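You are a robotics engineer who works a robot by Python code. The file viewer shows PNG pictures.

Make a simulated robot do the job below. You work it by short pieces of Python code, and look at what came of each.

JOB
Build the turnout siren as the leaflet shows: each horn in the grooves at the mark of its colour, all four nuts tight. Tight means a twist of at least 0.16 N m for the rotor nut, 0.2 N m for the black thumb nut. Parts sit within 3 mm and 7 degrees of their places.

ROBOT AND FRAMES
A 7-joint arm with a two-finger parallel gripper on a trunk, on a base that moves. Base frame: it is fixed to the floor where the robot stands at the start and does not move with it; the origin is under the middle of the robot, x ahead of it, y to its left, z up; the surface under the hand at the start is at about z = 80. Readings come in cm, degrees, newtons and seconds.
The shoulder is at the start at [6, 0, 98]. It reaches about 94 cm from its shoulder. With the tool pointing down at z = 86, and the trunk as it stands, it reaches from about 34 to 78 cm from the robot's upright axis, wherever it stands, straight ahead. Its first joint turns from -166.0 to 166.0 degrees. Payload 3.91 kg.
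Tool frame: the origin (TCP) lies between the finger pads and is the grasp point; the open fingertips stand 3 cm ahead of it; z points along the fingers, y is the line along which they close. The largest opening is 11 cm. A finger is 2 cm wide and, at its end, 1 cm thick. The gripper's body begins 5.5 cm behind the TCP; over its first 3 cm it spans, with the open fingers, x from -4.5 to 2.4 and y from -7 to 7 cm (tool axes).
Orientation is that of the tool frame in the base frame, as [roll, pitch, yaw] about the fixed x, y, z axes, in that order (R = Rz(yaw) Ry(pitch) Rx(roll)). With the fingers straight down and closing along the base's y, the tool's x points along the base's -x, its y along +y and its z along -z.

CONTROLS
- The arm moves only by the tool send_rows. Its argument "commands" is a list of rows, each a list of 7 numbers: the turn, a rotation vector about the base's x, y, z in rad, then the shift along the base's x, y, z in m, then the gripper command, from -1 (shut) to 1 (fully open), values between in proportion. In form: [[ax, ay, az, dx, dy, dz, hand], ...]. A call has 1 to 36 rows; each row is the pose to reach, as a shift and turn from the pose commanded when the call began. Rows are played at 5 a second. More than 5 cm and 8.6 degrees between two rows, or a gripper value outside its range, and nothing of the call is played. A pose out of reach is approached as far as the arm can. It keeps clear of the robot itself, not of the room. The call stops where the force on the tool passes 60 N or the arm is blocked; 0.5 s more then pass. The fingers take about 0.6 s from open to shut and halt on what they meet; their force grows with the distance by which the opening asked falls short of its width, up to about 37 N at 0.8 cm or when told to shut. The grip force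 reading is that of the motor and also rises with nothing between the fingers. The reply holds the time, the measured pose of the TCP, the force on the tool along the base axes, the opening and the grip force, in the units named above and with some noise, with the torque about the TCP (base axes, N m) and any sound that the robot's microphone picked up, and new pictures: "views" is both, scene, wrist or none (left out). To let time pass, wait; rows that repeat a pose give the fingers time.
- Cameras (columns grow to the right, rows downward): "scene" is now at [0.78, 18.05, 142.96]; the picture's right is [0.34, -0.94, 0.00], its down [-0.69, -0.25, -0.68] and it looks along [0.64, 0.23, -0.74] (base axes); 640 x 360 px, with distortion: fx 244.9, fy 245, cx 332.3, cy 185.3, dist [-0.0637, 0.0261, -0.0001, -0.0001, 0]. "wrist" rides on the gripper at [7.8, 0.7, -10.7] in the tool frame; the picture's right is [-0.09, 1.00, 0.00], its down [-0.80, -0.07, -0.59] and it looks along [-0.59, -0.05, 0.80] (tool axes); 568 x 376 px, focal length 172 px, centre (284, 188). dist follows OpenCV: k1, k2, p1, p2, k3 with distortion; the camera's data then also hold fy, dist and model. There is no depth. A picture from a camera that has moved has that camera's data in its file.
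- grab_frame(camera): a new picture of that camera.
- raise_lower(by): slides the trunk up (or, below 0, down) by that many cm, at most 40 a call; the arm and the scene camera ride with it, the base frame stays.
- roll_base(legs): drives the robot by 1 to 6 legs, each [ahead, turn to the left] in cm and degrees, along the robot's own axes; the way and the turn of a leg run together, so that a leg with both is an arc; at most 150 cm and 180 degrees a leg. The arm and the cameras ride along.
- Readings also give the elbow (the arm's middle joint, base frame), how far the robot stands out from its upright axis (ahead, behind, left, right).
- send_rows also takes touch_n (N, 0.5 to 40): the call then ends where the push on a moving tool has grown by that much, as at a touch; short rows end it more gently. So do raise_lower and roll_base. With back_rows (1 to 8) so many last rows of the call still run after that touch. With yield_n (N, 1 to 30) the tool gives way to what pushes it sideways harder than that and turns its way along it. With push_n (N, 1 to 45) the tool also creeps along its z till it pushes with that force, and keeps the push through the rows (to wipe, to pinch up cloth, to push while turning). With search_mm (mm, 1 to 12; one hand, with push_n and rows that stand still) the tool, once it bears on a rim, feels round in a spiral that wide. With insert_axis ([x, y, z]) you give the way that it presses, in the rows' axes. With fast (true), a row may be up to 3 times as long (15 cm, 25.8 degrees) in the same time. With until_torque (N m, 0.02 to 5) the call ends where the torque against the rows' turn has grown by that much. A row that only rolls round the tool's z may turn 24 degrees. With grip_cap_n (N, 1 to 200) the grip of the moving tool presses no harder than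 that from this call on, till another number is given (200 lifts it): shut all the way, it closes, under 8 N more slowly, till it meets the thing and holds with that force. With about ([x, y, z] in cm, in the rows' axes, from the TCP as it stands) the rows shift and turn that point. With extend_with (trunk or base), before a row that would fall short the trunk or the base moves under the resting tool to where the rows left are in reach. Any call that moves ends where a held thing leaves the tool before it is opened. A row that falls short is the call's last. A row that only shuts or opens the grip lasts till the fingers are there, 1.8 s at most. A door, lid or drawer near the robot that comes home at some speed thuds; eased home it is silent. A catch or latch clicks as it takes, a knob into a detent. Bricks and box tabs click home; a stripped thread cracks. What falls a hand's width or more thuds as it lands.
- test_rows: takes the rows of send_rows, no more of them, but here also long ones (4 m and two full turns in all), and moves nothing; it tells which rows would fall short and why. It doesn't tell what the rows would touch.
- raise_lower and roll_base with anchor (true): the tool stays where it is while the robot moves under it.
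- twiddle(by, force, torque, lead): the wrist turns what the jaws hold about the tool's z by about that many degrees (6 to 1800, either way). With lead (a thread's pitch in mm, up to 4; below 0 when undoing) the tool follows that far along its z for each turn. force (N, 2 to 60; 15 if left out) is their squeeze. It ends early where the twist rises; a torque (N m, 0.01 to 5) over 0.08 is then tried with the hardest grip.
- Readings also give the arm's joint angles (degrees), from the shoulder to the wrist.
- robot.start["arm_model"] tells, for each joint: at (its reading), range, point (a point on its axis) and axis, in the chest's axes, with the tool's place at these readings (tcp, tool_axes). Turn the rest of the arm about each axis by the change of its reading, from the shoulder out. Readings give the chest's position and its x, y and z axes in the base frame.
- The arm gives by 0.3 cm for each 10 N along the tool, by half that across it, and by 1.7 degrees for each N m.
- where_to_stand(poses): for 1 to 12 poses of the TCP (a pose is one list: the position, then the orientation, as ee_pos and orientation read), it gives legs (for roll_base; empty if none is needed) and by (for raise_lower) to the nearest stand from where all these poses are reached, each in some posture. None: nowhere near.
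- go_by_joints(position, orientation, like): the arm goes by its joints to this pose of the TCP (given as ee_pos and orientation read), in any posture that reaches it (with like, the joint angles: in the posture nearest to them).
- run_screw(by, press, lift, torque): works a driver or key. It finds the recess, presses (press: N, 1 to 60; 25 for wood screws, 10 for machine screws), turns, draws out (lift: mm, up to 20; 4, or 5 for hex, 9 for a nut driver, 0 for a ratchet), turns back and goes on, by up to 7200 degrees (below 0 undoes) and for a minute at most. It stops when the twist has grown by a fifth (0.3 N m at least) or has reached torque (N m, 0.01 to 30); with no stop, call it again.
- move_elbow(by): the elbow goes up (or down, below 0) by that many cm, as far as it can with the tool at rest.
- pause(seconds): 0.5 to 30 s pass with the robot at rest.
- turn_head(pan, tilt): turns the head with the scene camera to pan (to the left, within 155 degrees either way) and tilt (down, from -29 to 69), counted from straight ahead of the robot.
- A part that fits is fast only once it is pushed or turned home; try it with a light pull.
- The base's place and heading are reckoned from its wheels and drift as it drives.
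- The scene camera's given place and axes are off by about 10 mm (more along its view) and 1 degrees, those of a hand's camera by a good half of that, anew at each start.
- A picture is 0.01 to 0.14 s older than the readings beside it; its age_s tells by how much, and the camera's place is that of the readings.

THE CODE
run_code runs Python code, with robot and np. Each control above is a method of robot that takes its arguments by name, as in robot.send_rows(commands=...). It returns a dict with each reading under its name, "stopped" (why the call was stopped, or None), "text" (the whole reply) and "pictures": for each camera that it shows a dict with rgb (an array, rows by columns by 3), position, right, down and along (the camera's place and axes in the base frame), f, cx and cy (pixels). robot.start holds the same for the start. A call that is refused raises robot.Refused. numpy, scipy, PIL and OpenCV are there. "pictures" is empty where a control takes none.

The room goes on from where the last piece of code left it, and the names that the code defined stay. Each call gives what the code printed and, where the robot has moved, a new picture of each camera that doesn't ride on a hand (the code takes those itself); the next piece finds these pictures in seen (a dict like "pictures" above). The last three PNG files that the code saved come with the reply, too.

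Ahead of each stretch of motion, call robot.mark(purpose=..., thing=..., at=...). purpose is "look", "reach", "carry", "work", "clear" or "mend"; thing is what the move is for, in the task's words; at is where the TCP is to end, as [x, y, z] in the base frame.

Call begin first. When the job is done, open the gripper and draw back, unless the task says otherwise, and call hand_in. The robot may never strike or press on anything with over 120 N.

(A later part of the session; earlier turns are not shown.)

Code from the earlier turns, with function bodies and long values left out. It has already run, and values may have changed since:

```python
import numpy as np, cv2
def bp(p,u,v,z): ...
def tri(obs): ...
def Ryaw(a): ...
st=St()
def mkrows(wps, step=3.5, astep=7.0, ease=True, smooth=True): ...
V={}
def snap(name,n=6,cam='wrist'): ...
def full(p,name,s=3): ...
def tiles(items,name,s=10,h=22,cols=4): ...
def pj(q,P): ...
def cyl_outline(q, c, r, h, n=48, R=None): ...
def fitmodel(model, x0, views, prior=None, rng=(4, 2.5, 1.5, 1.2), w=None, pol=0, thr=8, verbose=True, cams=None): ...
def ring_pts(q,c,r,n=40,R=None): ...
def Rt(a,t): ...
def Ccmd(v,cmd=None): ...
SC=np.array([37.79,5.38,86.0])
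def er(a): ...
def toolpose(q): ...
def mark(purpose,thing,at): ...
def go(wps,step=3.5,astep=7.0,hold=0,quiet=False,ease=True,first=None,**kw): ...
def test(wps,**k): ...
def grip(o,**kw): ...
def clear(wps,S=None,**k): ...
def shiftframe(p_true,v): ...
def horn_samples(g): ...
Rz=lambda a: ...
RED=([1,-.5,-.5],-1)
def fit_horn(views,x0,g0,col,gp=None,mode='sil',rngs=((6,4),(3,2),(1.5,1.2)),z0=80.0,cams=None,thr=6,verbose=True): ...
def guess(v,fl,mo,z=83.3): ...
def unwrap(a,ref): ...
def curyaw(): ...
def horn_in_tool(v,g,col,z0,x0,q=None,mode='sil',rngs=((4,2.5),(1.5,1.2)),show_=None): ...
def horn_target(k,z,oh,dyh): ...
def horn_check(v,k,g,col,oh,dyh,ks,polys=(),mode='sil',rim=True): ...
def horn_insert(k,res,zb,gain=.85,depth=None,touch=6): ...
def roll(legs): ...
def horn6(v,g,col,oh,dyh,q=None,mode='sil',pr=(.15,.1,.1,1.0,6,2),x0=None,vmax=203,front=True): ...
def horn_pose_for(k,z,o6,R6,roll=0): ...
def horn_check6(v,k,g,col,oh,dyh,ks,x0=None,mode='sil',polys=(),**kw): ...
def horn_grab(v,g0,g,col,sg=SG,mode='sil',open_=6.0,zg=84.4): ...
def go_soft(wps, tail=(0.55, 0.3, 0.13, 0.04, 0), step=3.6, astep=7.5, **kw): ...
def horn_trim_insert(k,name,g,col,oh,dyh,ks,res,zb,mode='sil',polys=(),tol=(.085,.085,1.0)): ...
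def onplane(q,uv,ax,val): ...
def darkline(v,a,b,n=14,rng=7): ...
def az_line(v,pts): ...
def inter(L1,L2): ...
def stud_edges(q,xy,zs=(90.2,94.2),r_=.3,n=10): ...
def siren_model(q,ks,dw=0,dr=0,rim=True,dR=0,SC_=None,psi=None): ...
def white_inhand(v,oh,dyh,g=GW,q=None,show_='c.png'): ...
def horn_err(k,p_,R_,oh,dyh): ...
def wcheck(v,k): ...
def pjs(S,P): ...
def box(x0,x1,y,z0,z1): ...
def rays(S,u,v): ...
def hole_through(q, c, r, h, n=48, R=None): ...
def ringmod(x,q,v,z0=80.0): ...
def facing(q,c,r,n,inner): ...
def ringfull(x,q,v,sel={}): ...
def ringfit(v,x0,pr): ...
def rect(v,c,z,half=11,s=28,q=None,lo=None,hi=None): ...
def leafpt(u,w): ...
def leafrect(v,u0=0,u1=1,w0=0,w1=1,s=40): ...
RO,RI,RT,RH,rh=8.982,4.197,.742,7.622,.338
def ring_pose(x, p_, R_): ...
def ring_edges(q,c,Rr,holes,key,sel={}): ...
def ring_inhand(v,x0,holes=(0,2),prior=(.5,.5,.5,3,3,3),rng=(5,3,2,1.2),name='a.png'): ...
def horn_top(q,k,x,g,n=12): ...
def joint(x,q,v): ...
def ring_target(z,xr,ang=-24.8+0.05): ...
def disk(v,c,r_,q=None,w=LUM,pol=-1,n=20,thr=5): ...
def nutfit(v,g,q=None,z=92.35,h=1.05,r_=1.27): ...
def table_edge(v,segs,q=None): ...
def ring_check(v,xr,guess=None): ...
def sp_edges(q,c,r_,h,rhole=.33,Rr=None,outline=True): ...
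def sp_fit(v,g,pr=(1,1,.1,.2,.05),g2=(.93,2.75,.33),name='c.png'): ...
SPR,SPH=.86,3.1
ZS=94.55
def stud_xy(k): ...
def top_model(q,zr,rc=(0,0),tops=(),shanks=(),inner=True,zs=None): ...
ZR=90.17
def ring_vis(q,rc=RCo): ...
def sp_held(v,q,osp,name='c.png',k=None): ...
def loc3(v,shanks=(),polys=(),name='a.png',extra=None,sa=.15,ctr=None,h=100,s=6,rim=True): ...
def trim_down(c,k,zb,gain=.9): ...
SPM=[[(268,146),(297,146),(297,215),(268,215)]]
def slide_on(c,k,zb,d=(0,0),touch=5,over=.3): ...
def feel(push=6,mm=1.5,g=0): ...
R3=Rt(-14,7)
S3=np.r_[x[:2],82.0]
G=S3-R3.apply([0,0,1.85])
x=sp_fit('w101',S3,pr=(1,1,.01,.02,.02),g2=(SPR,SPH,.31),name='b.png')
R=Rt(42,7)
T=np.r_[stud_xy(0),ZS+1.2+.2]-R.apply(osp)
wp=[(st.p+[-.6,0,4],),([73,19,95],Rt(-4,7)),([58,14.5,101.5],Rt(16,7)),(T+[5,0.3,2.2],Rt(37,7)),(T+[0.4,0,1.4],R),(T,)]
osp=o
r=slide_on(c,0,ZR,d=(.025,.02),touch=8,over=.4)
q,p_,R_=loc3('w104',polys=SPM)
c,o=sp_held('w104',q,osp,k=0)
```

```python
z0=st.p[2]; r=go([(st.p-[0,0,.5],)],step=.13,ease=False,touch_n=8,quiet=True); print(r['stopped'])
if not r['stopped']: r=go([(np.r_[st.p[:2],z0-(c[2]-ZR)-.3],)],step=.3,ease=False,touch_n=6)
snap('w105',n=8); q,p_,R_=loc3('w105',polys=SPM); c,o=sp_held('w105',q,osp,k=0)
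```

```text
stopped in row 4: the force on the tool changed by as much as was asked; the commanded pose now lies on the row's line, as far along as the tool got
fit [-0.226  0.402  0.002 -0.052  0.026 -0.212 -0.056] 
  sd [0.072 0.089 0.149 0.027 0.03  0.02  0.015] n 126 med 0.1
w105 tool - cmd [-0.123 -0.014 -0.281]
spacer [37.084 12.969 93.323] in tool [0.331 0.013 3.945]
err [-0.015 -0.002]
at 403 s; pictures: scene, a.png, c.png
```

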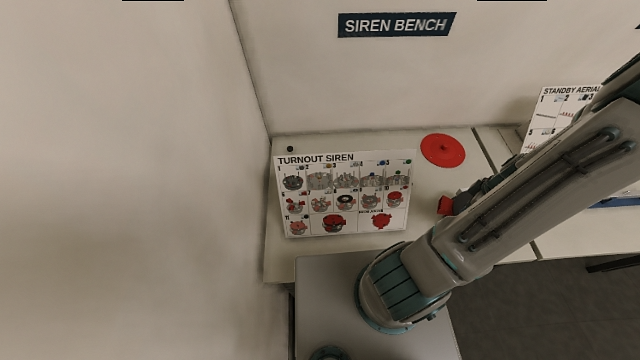

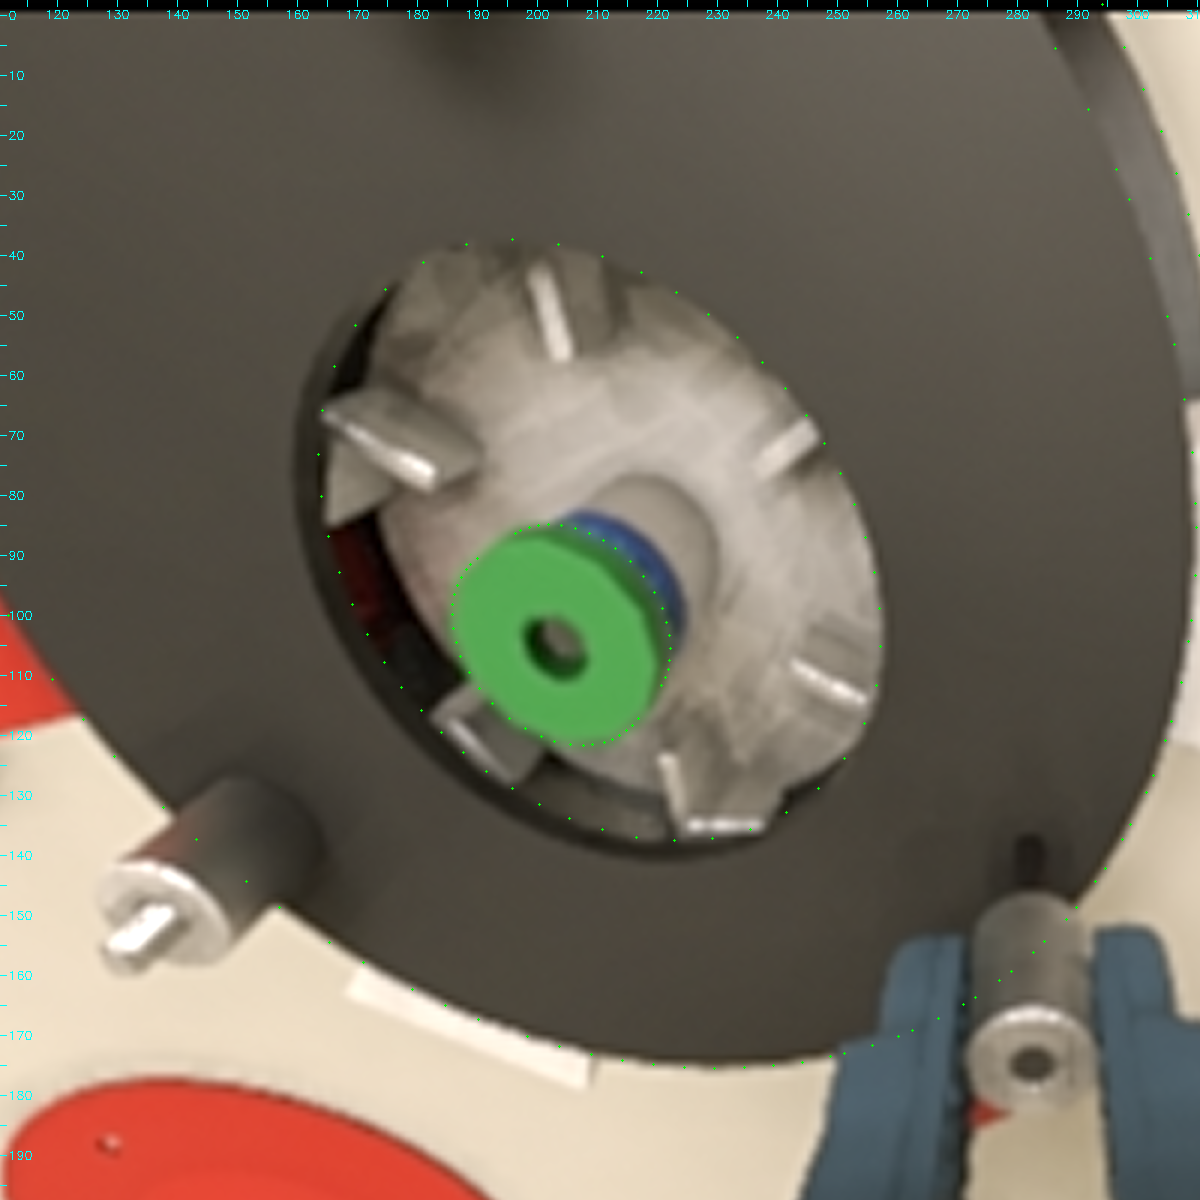

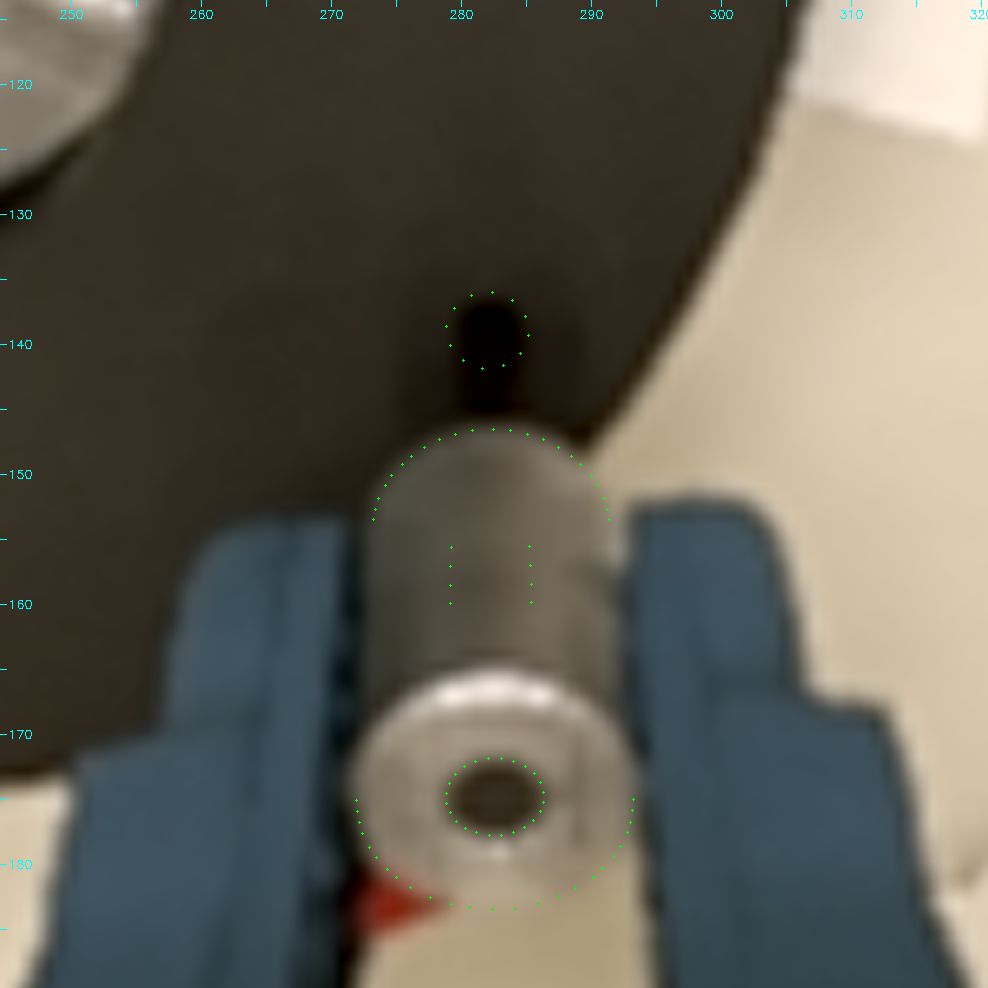

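```python
r=feel(push=5,mm=1.5)
snap('w106',n=8); q,p_,R_=loc3('w106',polys=SPM); c,o=sp_held('w106',q,osp,k=0)
```

```text
t 410.8 stop: stopped in row 3: it sank and bears again, or is held from two sides; the commanded pose is now the measured one | pos [37.0, 13.84, 94.52] ori [-179.8, 6.8, -137.7] F [0.1, -0.7, -0.1] T [0.03, -0.03, -0.01] open 1.69 ff 22.2 q [68.4, 31.5, 12.1, 131.3, 1.5, 18.5, -99.1]
    ['mean force: [-0.21, -0.44, 1.94]', "joints allow a turn about the tool's z of: [330.0, -140.0]", 'the tool went since the first touch: [-0.1, -0.05, -3.03]', 'stopped in row 3: it sank and bears again, or is held from two sides; the commanded pose is now the measured one']
    cmd [36.9  12.83 94.52] err [0. 0. 0.] [0. 0. 0.] chest [8.06, 42.42, 116.36]
fit [ 0.042  0.261  0.002  0.075  0.022 -0.293 -0.062] 
  sd [0.059 0.082 0.149 0.022 0.026 0.019 0.014] n 118 med 0.15
w106 tool - cmd [ 0.029  0.029 -0.321]
spacer [37.012 12.963 90.242] in tool [0.322 0.021 3.946]
err [-0.087 -0.007]
at 411 s; pictures: scene, a.png, c.png
```

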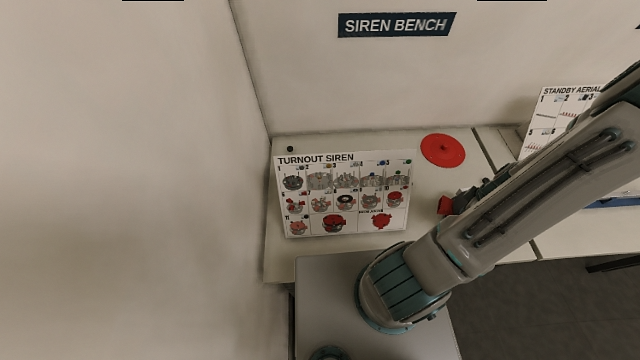

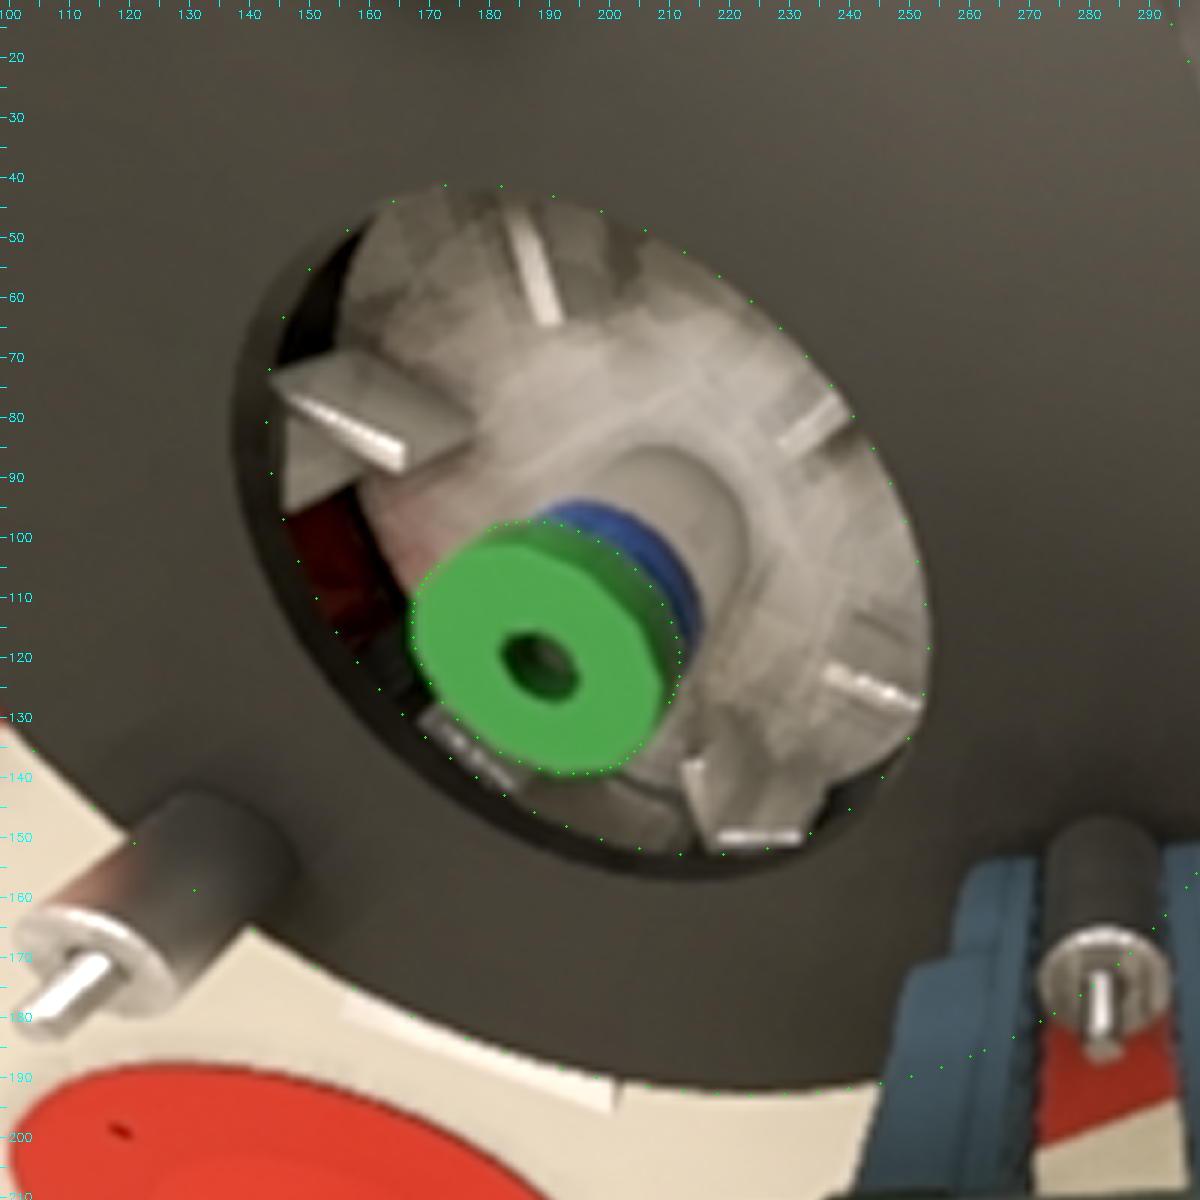

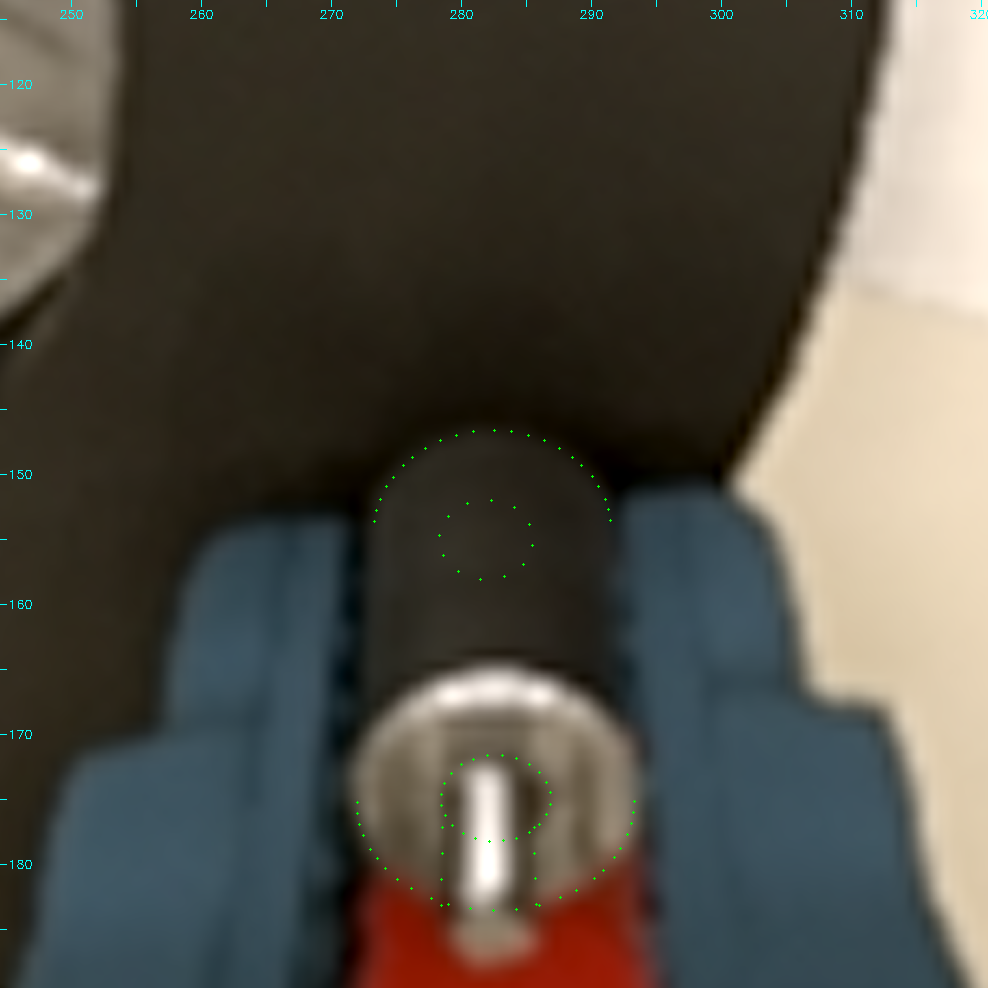

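```python
print(RED)
q=Ccmd('w100')
for px in[(103,68.5),(15,125.5),(157.3,184.8)]: print(bp(q,*px,80.45).round(2))
Hs=np.array([bp(q,*px,80.45)[:2] for px in[(103,68.5),(15,125.5),(157.3,184.8)]]); cc=Hs.mean(0); print(cc,[(round(np.linalg.norm(h-cc),2),round(np.degrees(np.arctan2(*(h-cc)[::-1])),1)) for h in Hs])
X,e=tri([(Ccmd('w100'),73.5,149),(Ccmd('w99'),195.7,191),(Ccmd('w84'),51,167.5),(Ccmd('w17'),151.5,166.5)]); print('knob top',X.round(2),e)
def capmod(x,q,v):
    c=np.array([x[0],x[1],80.]); out=[cyl_outline(q,c,x[2],x[3],120)+RED]
    for k in range(3): out.append(ring_pts(q,c+[0,0,x[3]]+x[5]*er(x[4]+120*k),x[6],16)+([1,-.5,-.5],1))
    return out
a0=np.degrees(np.arctan2(*(Hs[0]-cc)[::-1]))
for v in['w100','w101']:
    V[v]['mask']=None
    x=fitmodel(capmod,[*cc,9.6,.45,a0,7.62,.35],[v],prior=[1,1,.5,.3,5,.2,.1],cams={v:Ccmd(v)},rng=(5,3,2,1.2),thr=4)
    if v=='w100': tiles([(V[v],(100,105),fitmodel.last[v])],'a.png',6,105); xc=x
tiles([(V['w100'],(90,140),[]),(V['w84'],(58,160),[]),(V['w99'],(197,185),[]),(V['w101'],(45,140),[])],'b.png',7,45,2)
```

```text
([1, -0.5, -0.5], -1)
[69.75 10.29 80.45]
[70.38 -2.63 80.45]
[81.27  4.29 80.45]
[73.80134424  3.98318228] [(np.float64(7.5), np.float64(122.7)), (np.float64(7.45), np.float64(-117.3)), (np.float64(7.48), np.float64(2.3))]
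knob top [73.7   3.6  82.94] [array([ 0.2, -0.6]), array([ 0.6, -0.5]), array([1.4, 0.3]), array([-0.5,  1.2])]
fit [ 73.875   3.525   9.838   0.056 122.63    7.638   0.302] 
  sd [0.005 0.025 0.018 0.024 0.06  0.012 0.006] n 117 med 0.08
fit [ 73.665   3.372   9.896   0.046 122.343   7.668   0.313] 
  sd [0.01  0.033 0.028 0.025 0.097 0.013 0.005] n 81 med 0.06
at 411 s; pictures: a.png, b.png
```

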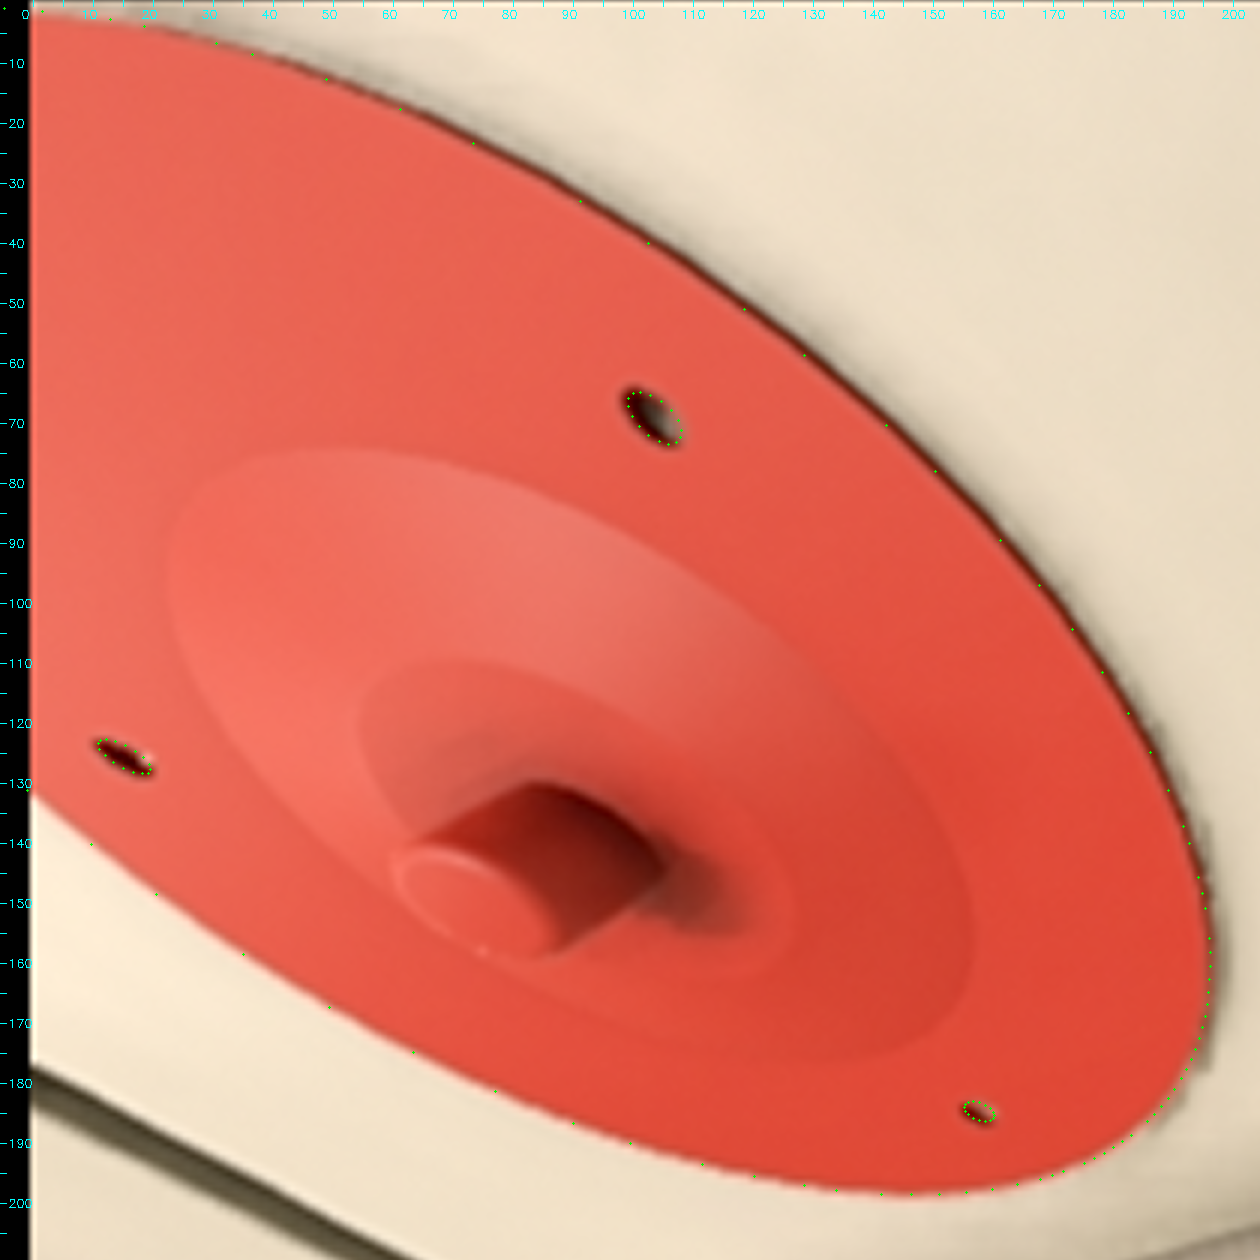

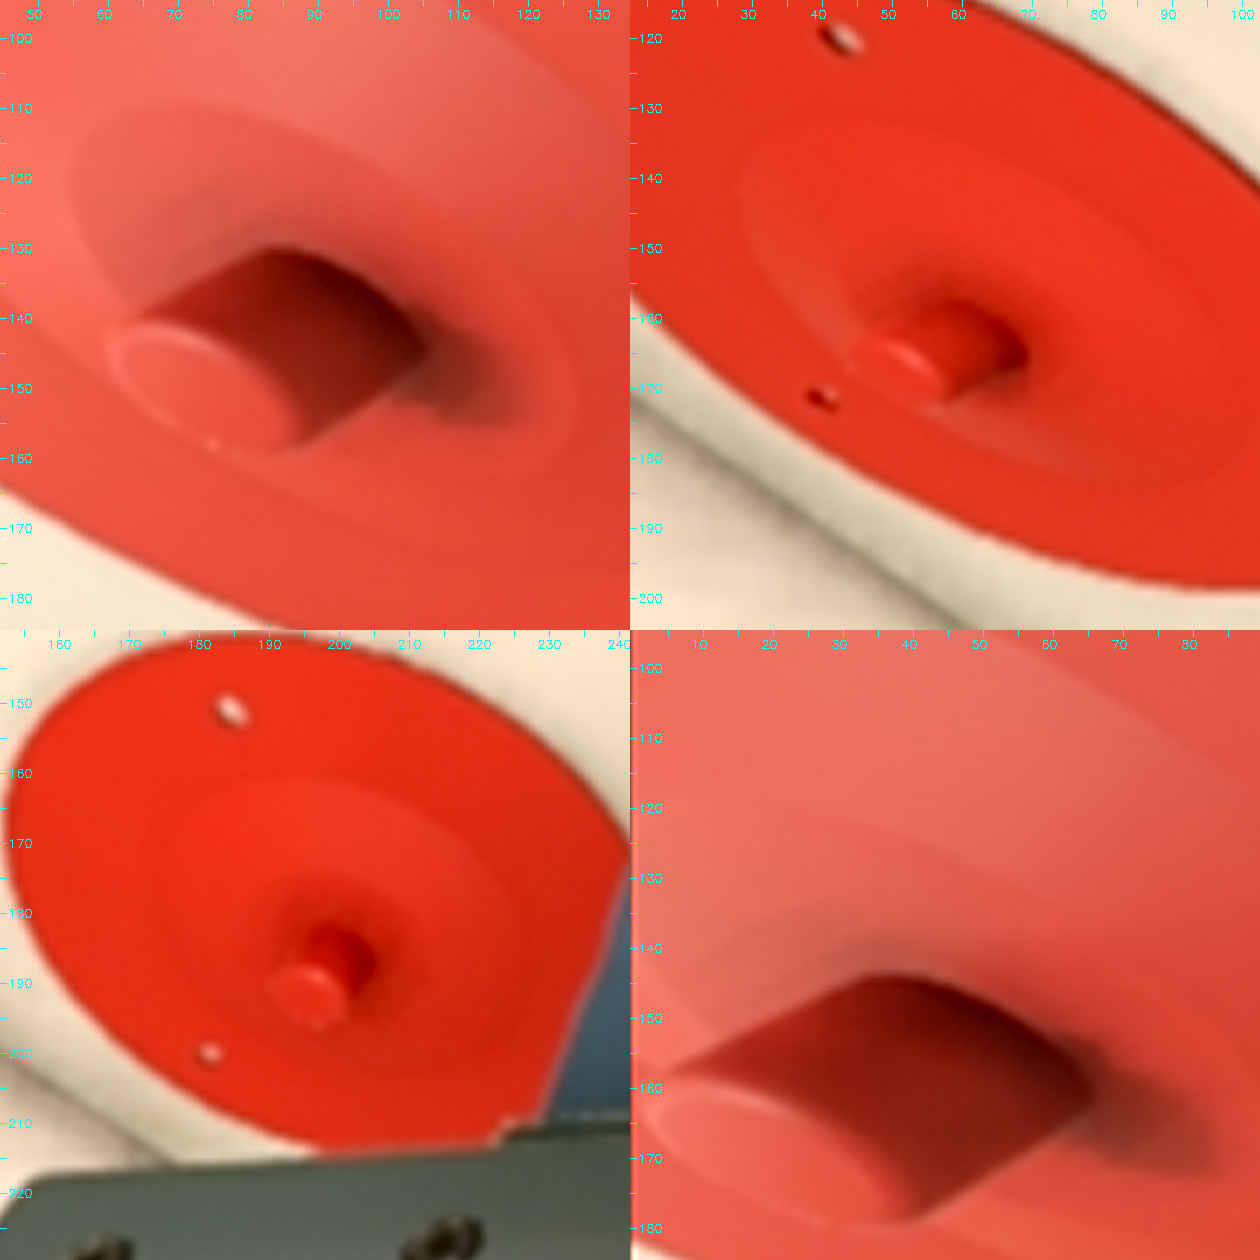

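```python
shiftframe(np.r_[p_[:2],st.p[2]],'w106')
p0=st.p.copy(); CC=np.array([73.8,3.7]); RCp=Ryaw(67.6)
wp=[([46,11.5,101],Rt(48,4),4.4),([62,7,98],Ryaw(60)),([71.5,3.2,92],RCp),(np.r_[CC-0.8*er(67.6)[:2],88.8],)]
mark('clear','spacer',p0+[0,0,5.6])
r=go([(p0,None,2.8)],quiet=True)
r=go([(p0+[0,0,3],None,3.0),(p0+[0.4,0,5.6],)],step=2.2,quiet=True); snap('w107')
mark('reach','cap',np.r_[CC,84.4])
clear(wp+[(np.r_[CC,84.4],)]); test(wp+[(np.r_[CC,84.4],)])
r=go(wp,step=3.6); print(r['elbow'])
snap('w108'); full(V['w107'],'a.png'); full(V['w108'],'b.png')
x=fitmodel(capmod,[*CC,9.83,.3,122.6,7.622,.32],['w108'],prior=[1,1,.1,.3,5,.01,.1],cams={'w108':Ccmd('w108')},rng=(5,3,2,1.2),thr=4); tiles([(V['w108'],(283,140),fitmodel.last['w108'])],'c.png',6,100)
```

```text
15 rows; reach 38.8 71.7 {'leaflet': (8.0, 'elbow', [74.0, 4.0, 84.0]), 'leftwall': (29.6, 'upper', [39.0, 13.0, 100.0]), 'backwall': (5.8, 'hand', [74.0, 4.0, 84.0])}
15 every row is in reach
t 415.8 stop: None | pos [73.63, 4.07, 88.85] ori [179.7, 0.1, -111.8] F [-0.9, -0.2, 0.3] T [0.03, 0.01, -0.02] open 4.39 ff 0.0 q [39.3, 77.5, 12.1, 38.9, -13.0, 64.8, -96.4]
    ["joints allow a turn about the tool's z of: [290.0, -80.0]"]
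    cmd [73.5   2.96 88.8 ] err [-0.01 -0.13  0.05] [0.21 0.24 0.2 ] chest [8.06, 42.41, 116.37]
[44.78, 20.49, 120.85]
fit [ 73.784   3.613   9.812   0.232 122.599   7.622   0.334] 
  sd [0.008 0.013 0.018 0.042 0.083 0.01  0.007] n 105 med 0.1
at 416 s; pictures: scene, a.png, b.png, c.png
```

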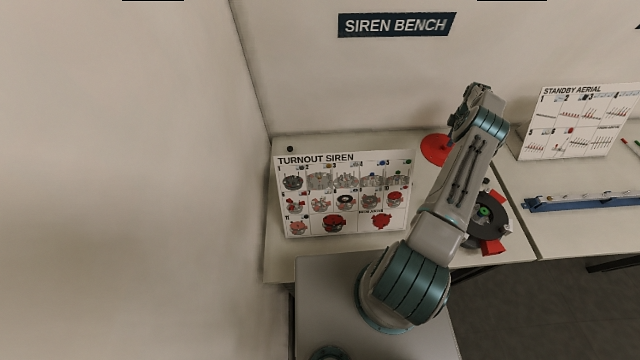

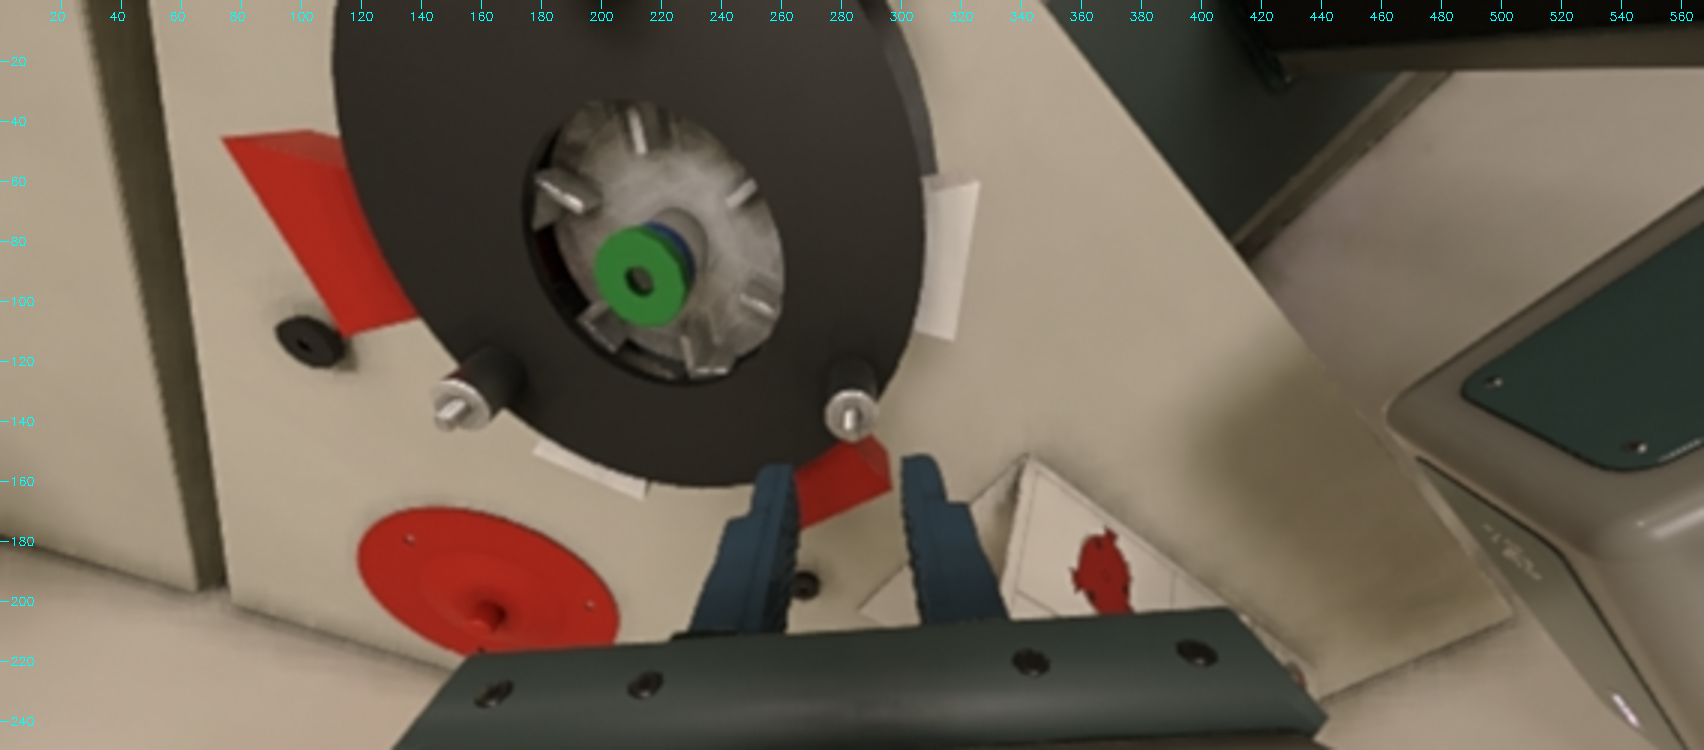

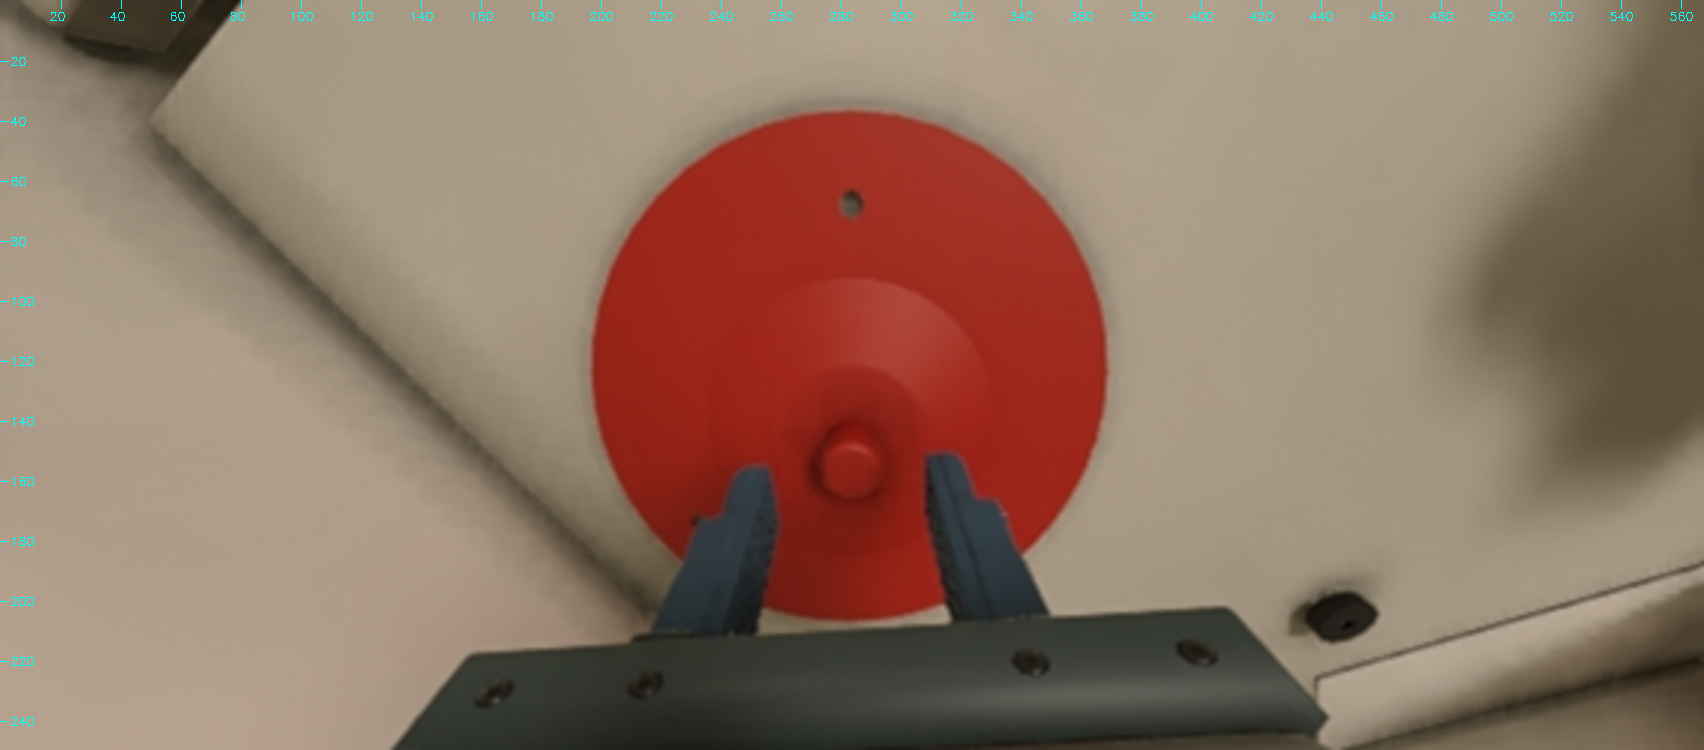

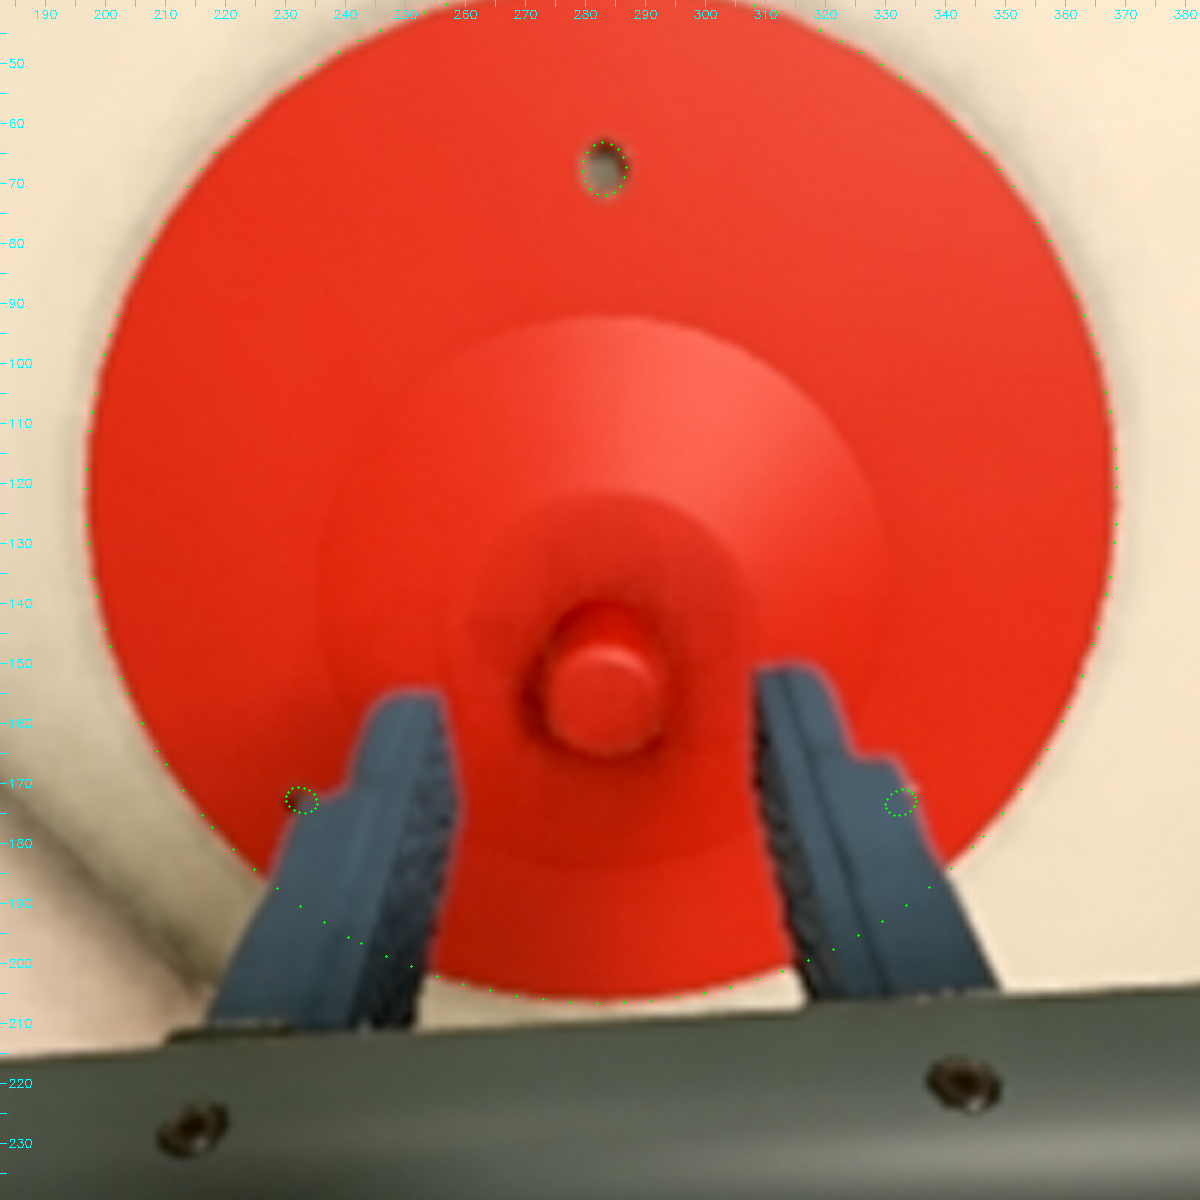

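```python
CC=x[:2].copy(); q=Ccmd('w108')
def zfit(q,px,xy):
    zs=np.linspace(79,86,701); P=pj(q,np.c_[np.tile(xy,(701,1)),zs]); return zs[np.argmin(np.linalg.norm(P-px,axis=1))]
print('top',zfit(q,(283.6,156.5),CC),'base',zfit(q,(283.3,139.6),CC-1.05*er(67.6)[:2]))
q1=Ccmd('w100'); d=q1['position'][:2]-xc[:2]; d/=np.linalg.norm(d); print('w100 top',zfit(q1,(74,149.5),xc[:2]),'base',zfit(q1,(96,134.5),xc[:2]+1.05*d),'plate',xc[3])
zt=zfit(q,(283.6,156.5),CC); print('knob r',np.linalg.norm(bp(q,273.5,156.5,zt)-bp(q,293.4,156.5,zt))/2)
```

```text
top 83.1 base 81.0
w100 top 83.0 base 81.06 plate 0.05617669583484703
knob r 1.051780882123184
at 416 s; pictures: none, as the robot has not moved
```

```python
G=np.r_[CC+[0,-.05],84.45]
r=go([(G+[0,0,2.0],None,3.6),(G,)],step=.9,touch_n=5)
assert not r['stopped']
snap('w109'); x=fitmodel(capmod,[*CC,9.812,.25,122.6,7.622,.334],['w109'],prior=[1,1,.01,.3,5,.01,.01],cams={'w109':Ccmd('w109')},rng=(5,3,2,1.2),thr=4)
e=x[:2]-st.p[:2]; print('off',e)
if np.linalg.norm(e)>.08: r=go([(st.p+np.r_[e,0],None,3.0)],quiet=True)
r=grip(0,grip_cap_n=200)
snap('w110')
CR,CT,CH=9.812,.28,.334
def cap_edges(q,c,Rr,holes=(0,1,2)):
    out=[ring_pts(q,c,CR,120,Rr)+RED]
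    for k in holes: out.append(ring_pts(q,c+Rr.apply(RH*er(120*k)),CH,20,Rr)+([1,-.5,-.5],1))
    return out
def cap_inhand(v,x0,holes=(0,1,2),prior=(.5,.5,.5,3,3,3),rng=(5,3,2,1.2),name='a.png'):
    # x: centre of the plate's TOP face in the tool frame, tilts, first hole's angle from the heading
    q=Ccmd(v); p_,R_=toolpose(q); V[v]['mask']=None
    x=fitmodel(lambda x,q,v:cap_edges(q,*ring_pose(x,p_,R_),holes),x0,[v],prior=list(prior),cams={v:q},rng=rng,thr=4)
    if name: tiles([(V[v],(283,125),fitmodel.last[v])],name,5,120)
    return x
xc0=cap_inhand('w110',[0,0,4.2,0,0,175.])
mark('carry','cap',np.r_[SC[:2],98])
p0=st.p.copy(); r=go([(p0+[-.1,0,1.5],),(p0+[-1.2,0.1,5],)],step=1.5)
snap('w111'); xcap=cap_inhand('w111',xc0)
```

```text
t 418.1 stop: None | pos [73.91, 4.65, 84.25] ori [179.7, 0.1, -111.9] F [0.4, 0.2, -0.4] T [0.01, -0.01, -0.01] open 3.59 ff 0.1 q [38.4, 82.8, 11.8, 35.0, -13.1, 63.3, -96.3]
    ["joints allow a turn about the tool's z of: [280.0, -80.0]"]
    cmd [73.78  3.56 84.45] err [-0.01 -0.15 -0.2 ] [0.21 0.24 0.1 ] chest [8.06, 42.41, 116.37]
fit [ 73.75    3.689   9.814   0.355 122.661   7.62    0.337] 
  sd [0.005 0.007 0.009 0.018 0.073 0.008 0.005] n 121 med 0.16
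off [-0.03351918  0.12563713]
t 419.4 stop: None | pos [73.84, 4.78, 84.4] ori [-179.9, 0.4, -112.0] F [-0.3, 0.2, -0.2] T [-0.07, -0.17, 0.04] open 2.1 ff 36.7 q [38.6, 81.7, 11.9, 37.3, -13.1, 61.7, -96.1]
    ['mean force: [0.27, 0.02, 0.26]', "joints allow a turn about the tool's z of: [280.0, -80.0]"]
    cmd [73.75  3.69 84.45] err [-0.05 -0.15 -0.05] [ 0.33 -0.24 -0.  ] chest [8.06, 42.41, 116.37]
fit [  0.026   0.046   4.172   0.247   0.454 175.399] 
  sd [0.005 0.006 0.007 0.074 0.124 0.052] n 137 med 0.08
t 420.8 stop: None | pos [72.8, 5.09, 89.25] ori [179.7, 0.1, -112.0] F [0.4, 0.3, -1.7] T [0.02, 0.0, 0.0] open 2.1 ff 37.0 q [39.7, 73.6, 11.9, 46.3, -13.0, 61.3, -95.3]
    ["joints allow a turn about the tool's z of: [290.0, -90.0]"]
    cmd [72.55  3.79 89.45] err [ 0.11  0.07 -0.2 ] [0.21 0.24 0.  ] chest [8.07, 42.4, 116.37]
fit [  0.03    0.045   4.184   0.326   0.282 175.01 ] 
  sd [0.006 0.006 0.007 0.083 0.15  0.063] n 137 med 0.11
at 421 s; pictures: scene, a.png
```

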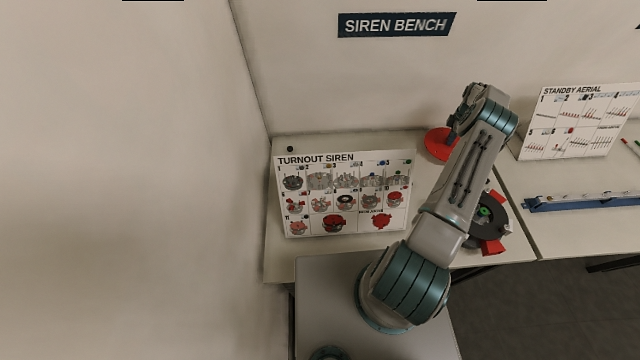

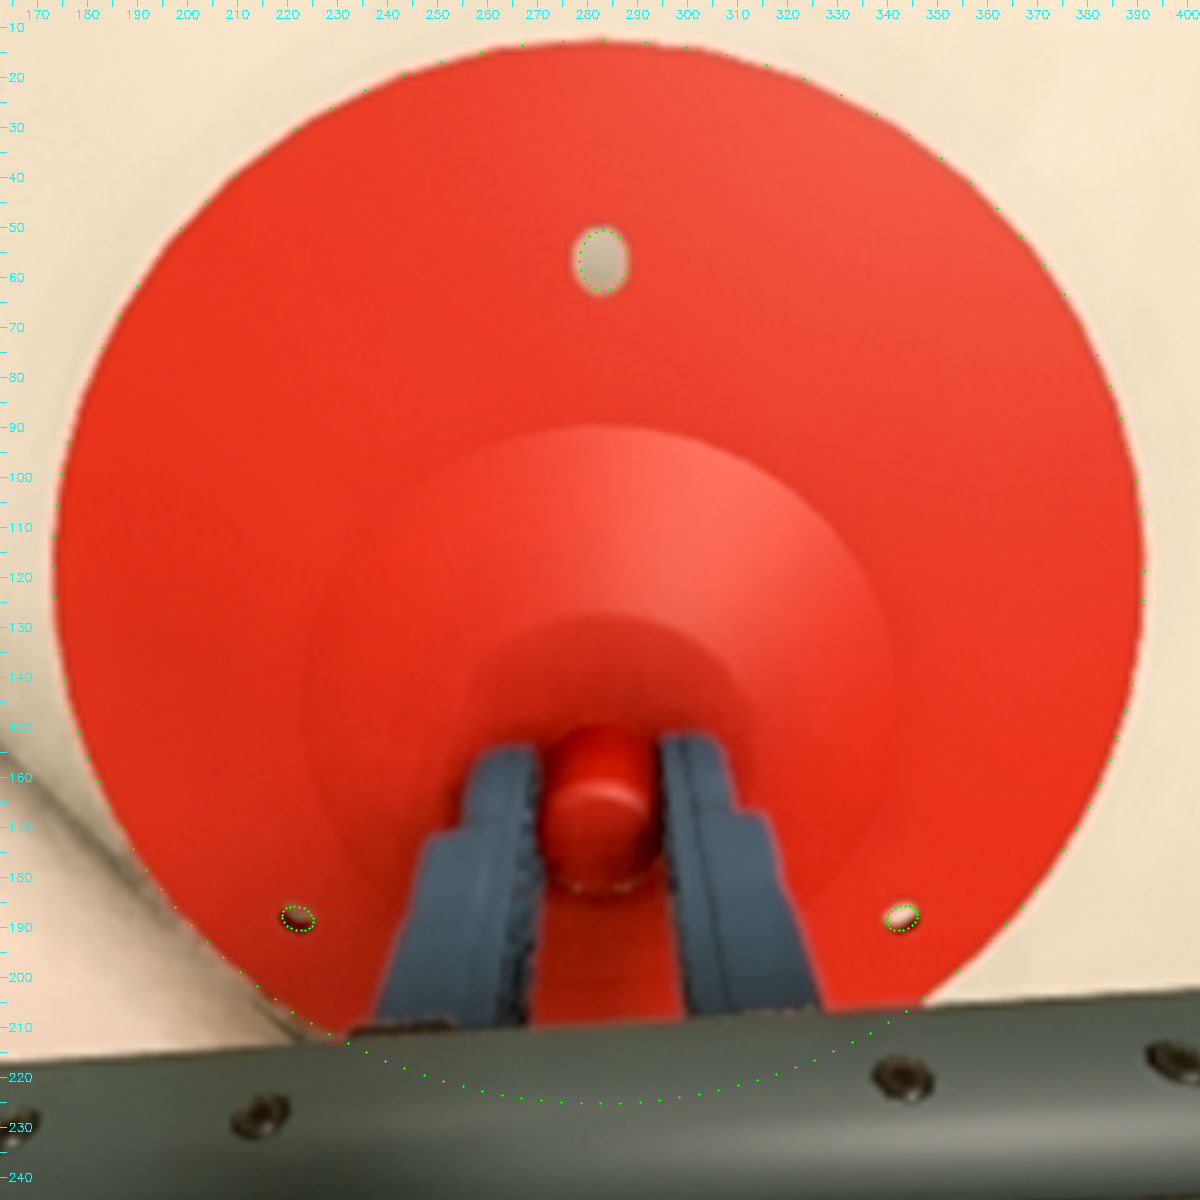

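```python
CH=.375
def cap_edges(q,c,Rr,holes=(0,1,2)):
    out=[ring_pts(q,c,CR,120,Rr)+RED]
    for k in holes: out.append(ring_pts(q,c+Rr.apply(RH*er(120*k)),CH if k==0 else .35,20,Rr)+([1,-.5,-.5],1))
    return out
xcap=cap_inhand('w111',xcap,rng=(2.5,1.5,1.2),name=None); tiles([(V['w111'],u,fitmodel.last['w111']) for u in[(283,57),(222,188),(343,188)]],'c.png',20,12)
def cap_target(zb,x):
    R=Ryaw(215.2-x[5]); return np.r_[SC[:2],zb+CT]-R.apply(x[:3]),R
T,R=cap_target(ZS+.25+.7,xcap); print(T)
wp=[([66,4.2,96],Ryaw(63)),([55,4.8,102],Ryaw(53)),(T+[3,0,2.0],Ryaw(42)),(T+[.3,0,1.4],R),(T,)]
rows,poses=mkrows(wp,3.4,6); print([(p[0].round(),round(p[2]-4.5,1)) for p,_,_ in poses]); clear(wp); test(wp+[(T-[0,0,2.3],)])
```

```text
fit [  0.034   0.037   4.182   0.242   0.17  175.241] 
  sd [0.006 0.006 0.007 0.081 0.142 0.059] n 141 med 0.1
[37.83956282  5.373081   99.96225245]
[(np.float64(71.0), np.float64(86.3)), (np.float64(69.0), np.float64(88.6)), (np.float64(67.0), np.float64(91.0)), (np.float64(64.0), np.float64(92.8)), (np.float64(61.0), np.float64(94.4)), (np.float64(58.0), np.float64(96.0)), (np.float64(55.0), np.float64(97.5)), (np.float64(52.0), np.float64(97.5)), (np.float64(48.0), np.float64(97.5)), (np.float64(45.0), np.float64(97.5)), (np.float64(41.0), np.float64(97.5)), (np.float64(38.0), np.float64(96.9)), (np.float64(38.0), np.float64(95.5))]
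13 rows; reach 43.7 68.7 {'leaflet': (15.7, 'elbow', [71.0, 4.0, 91.0]), 'leftwall': (29.7, 'upper', [38.0, 5.0, 100.0]), 'backwall': (8.3, 'hand', [71.0, 4.0, 91.0])}
14 every row is in reach
at 421 s; pictures: scene, c.png
```

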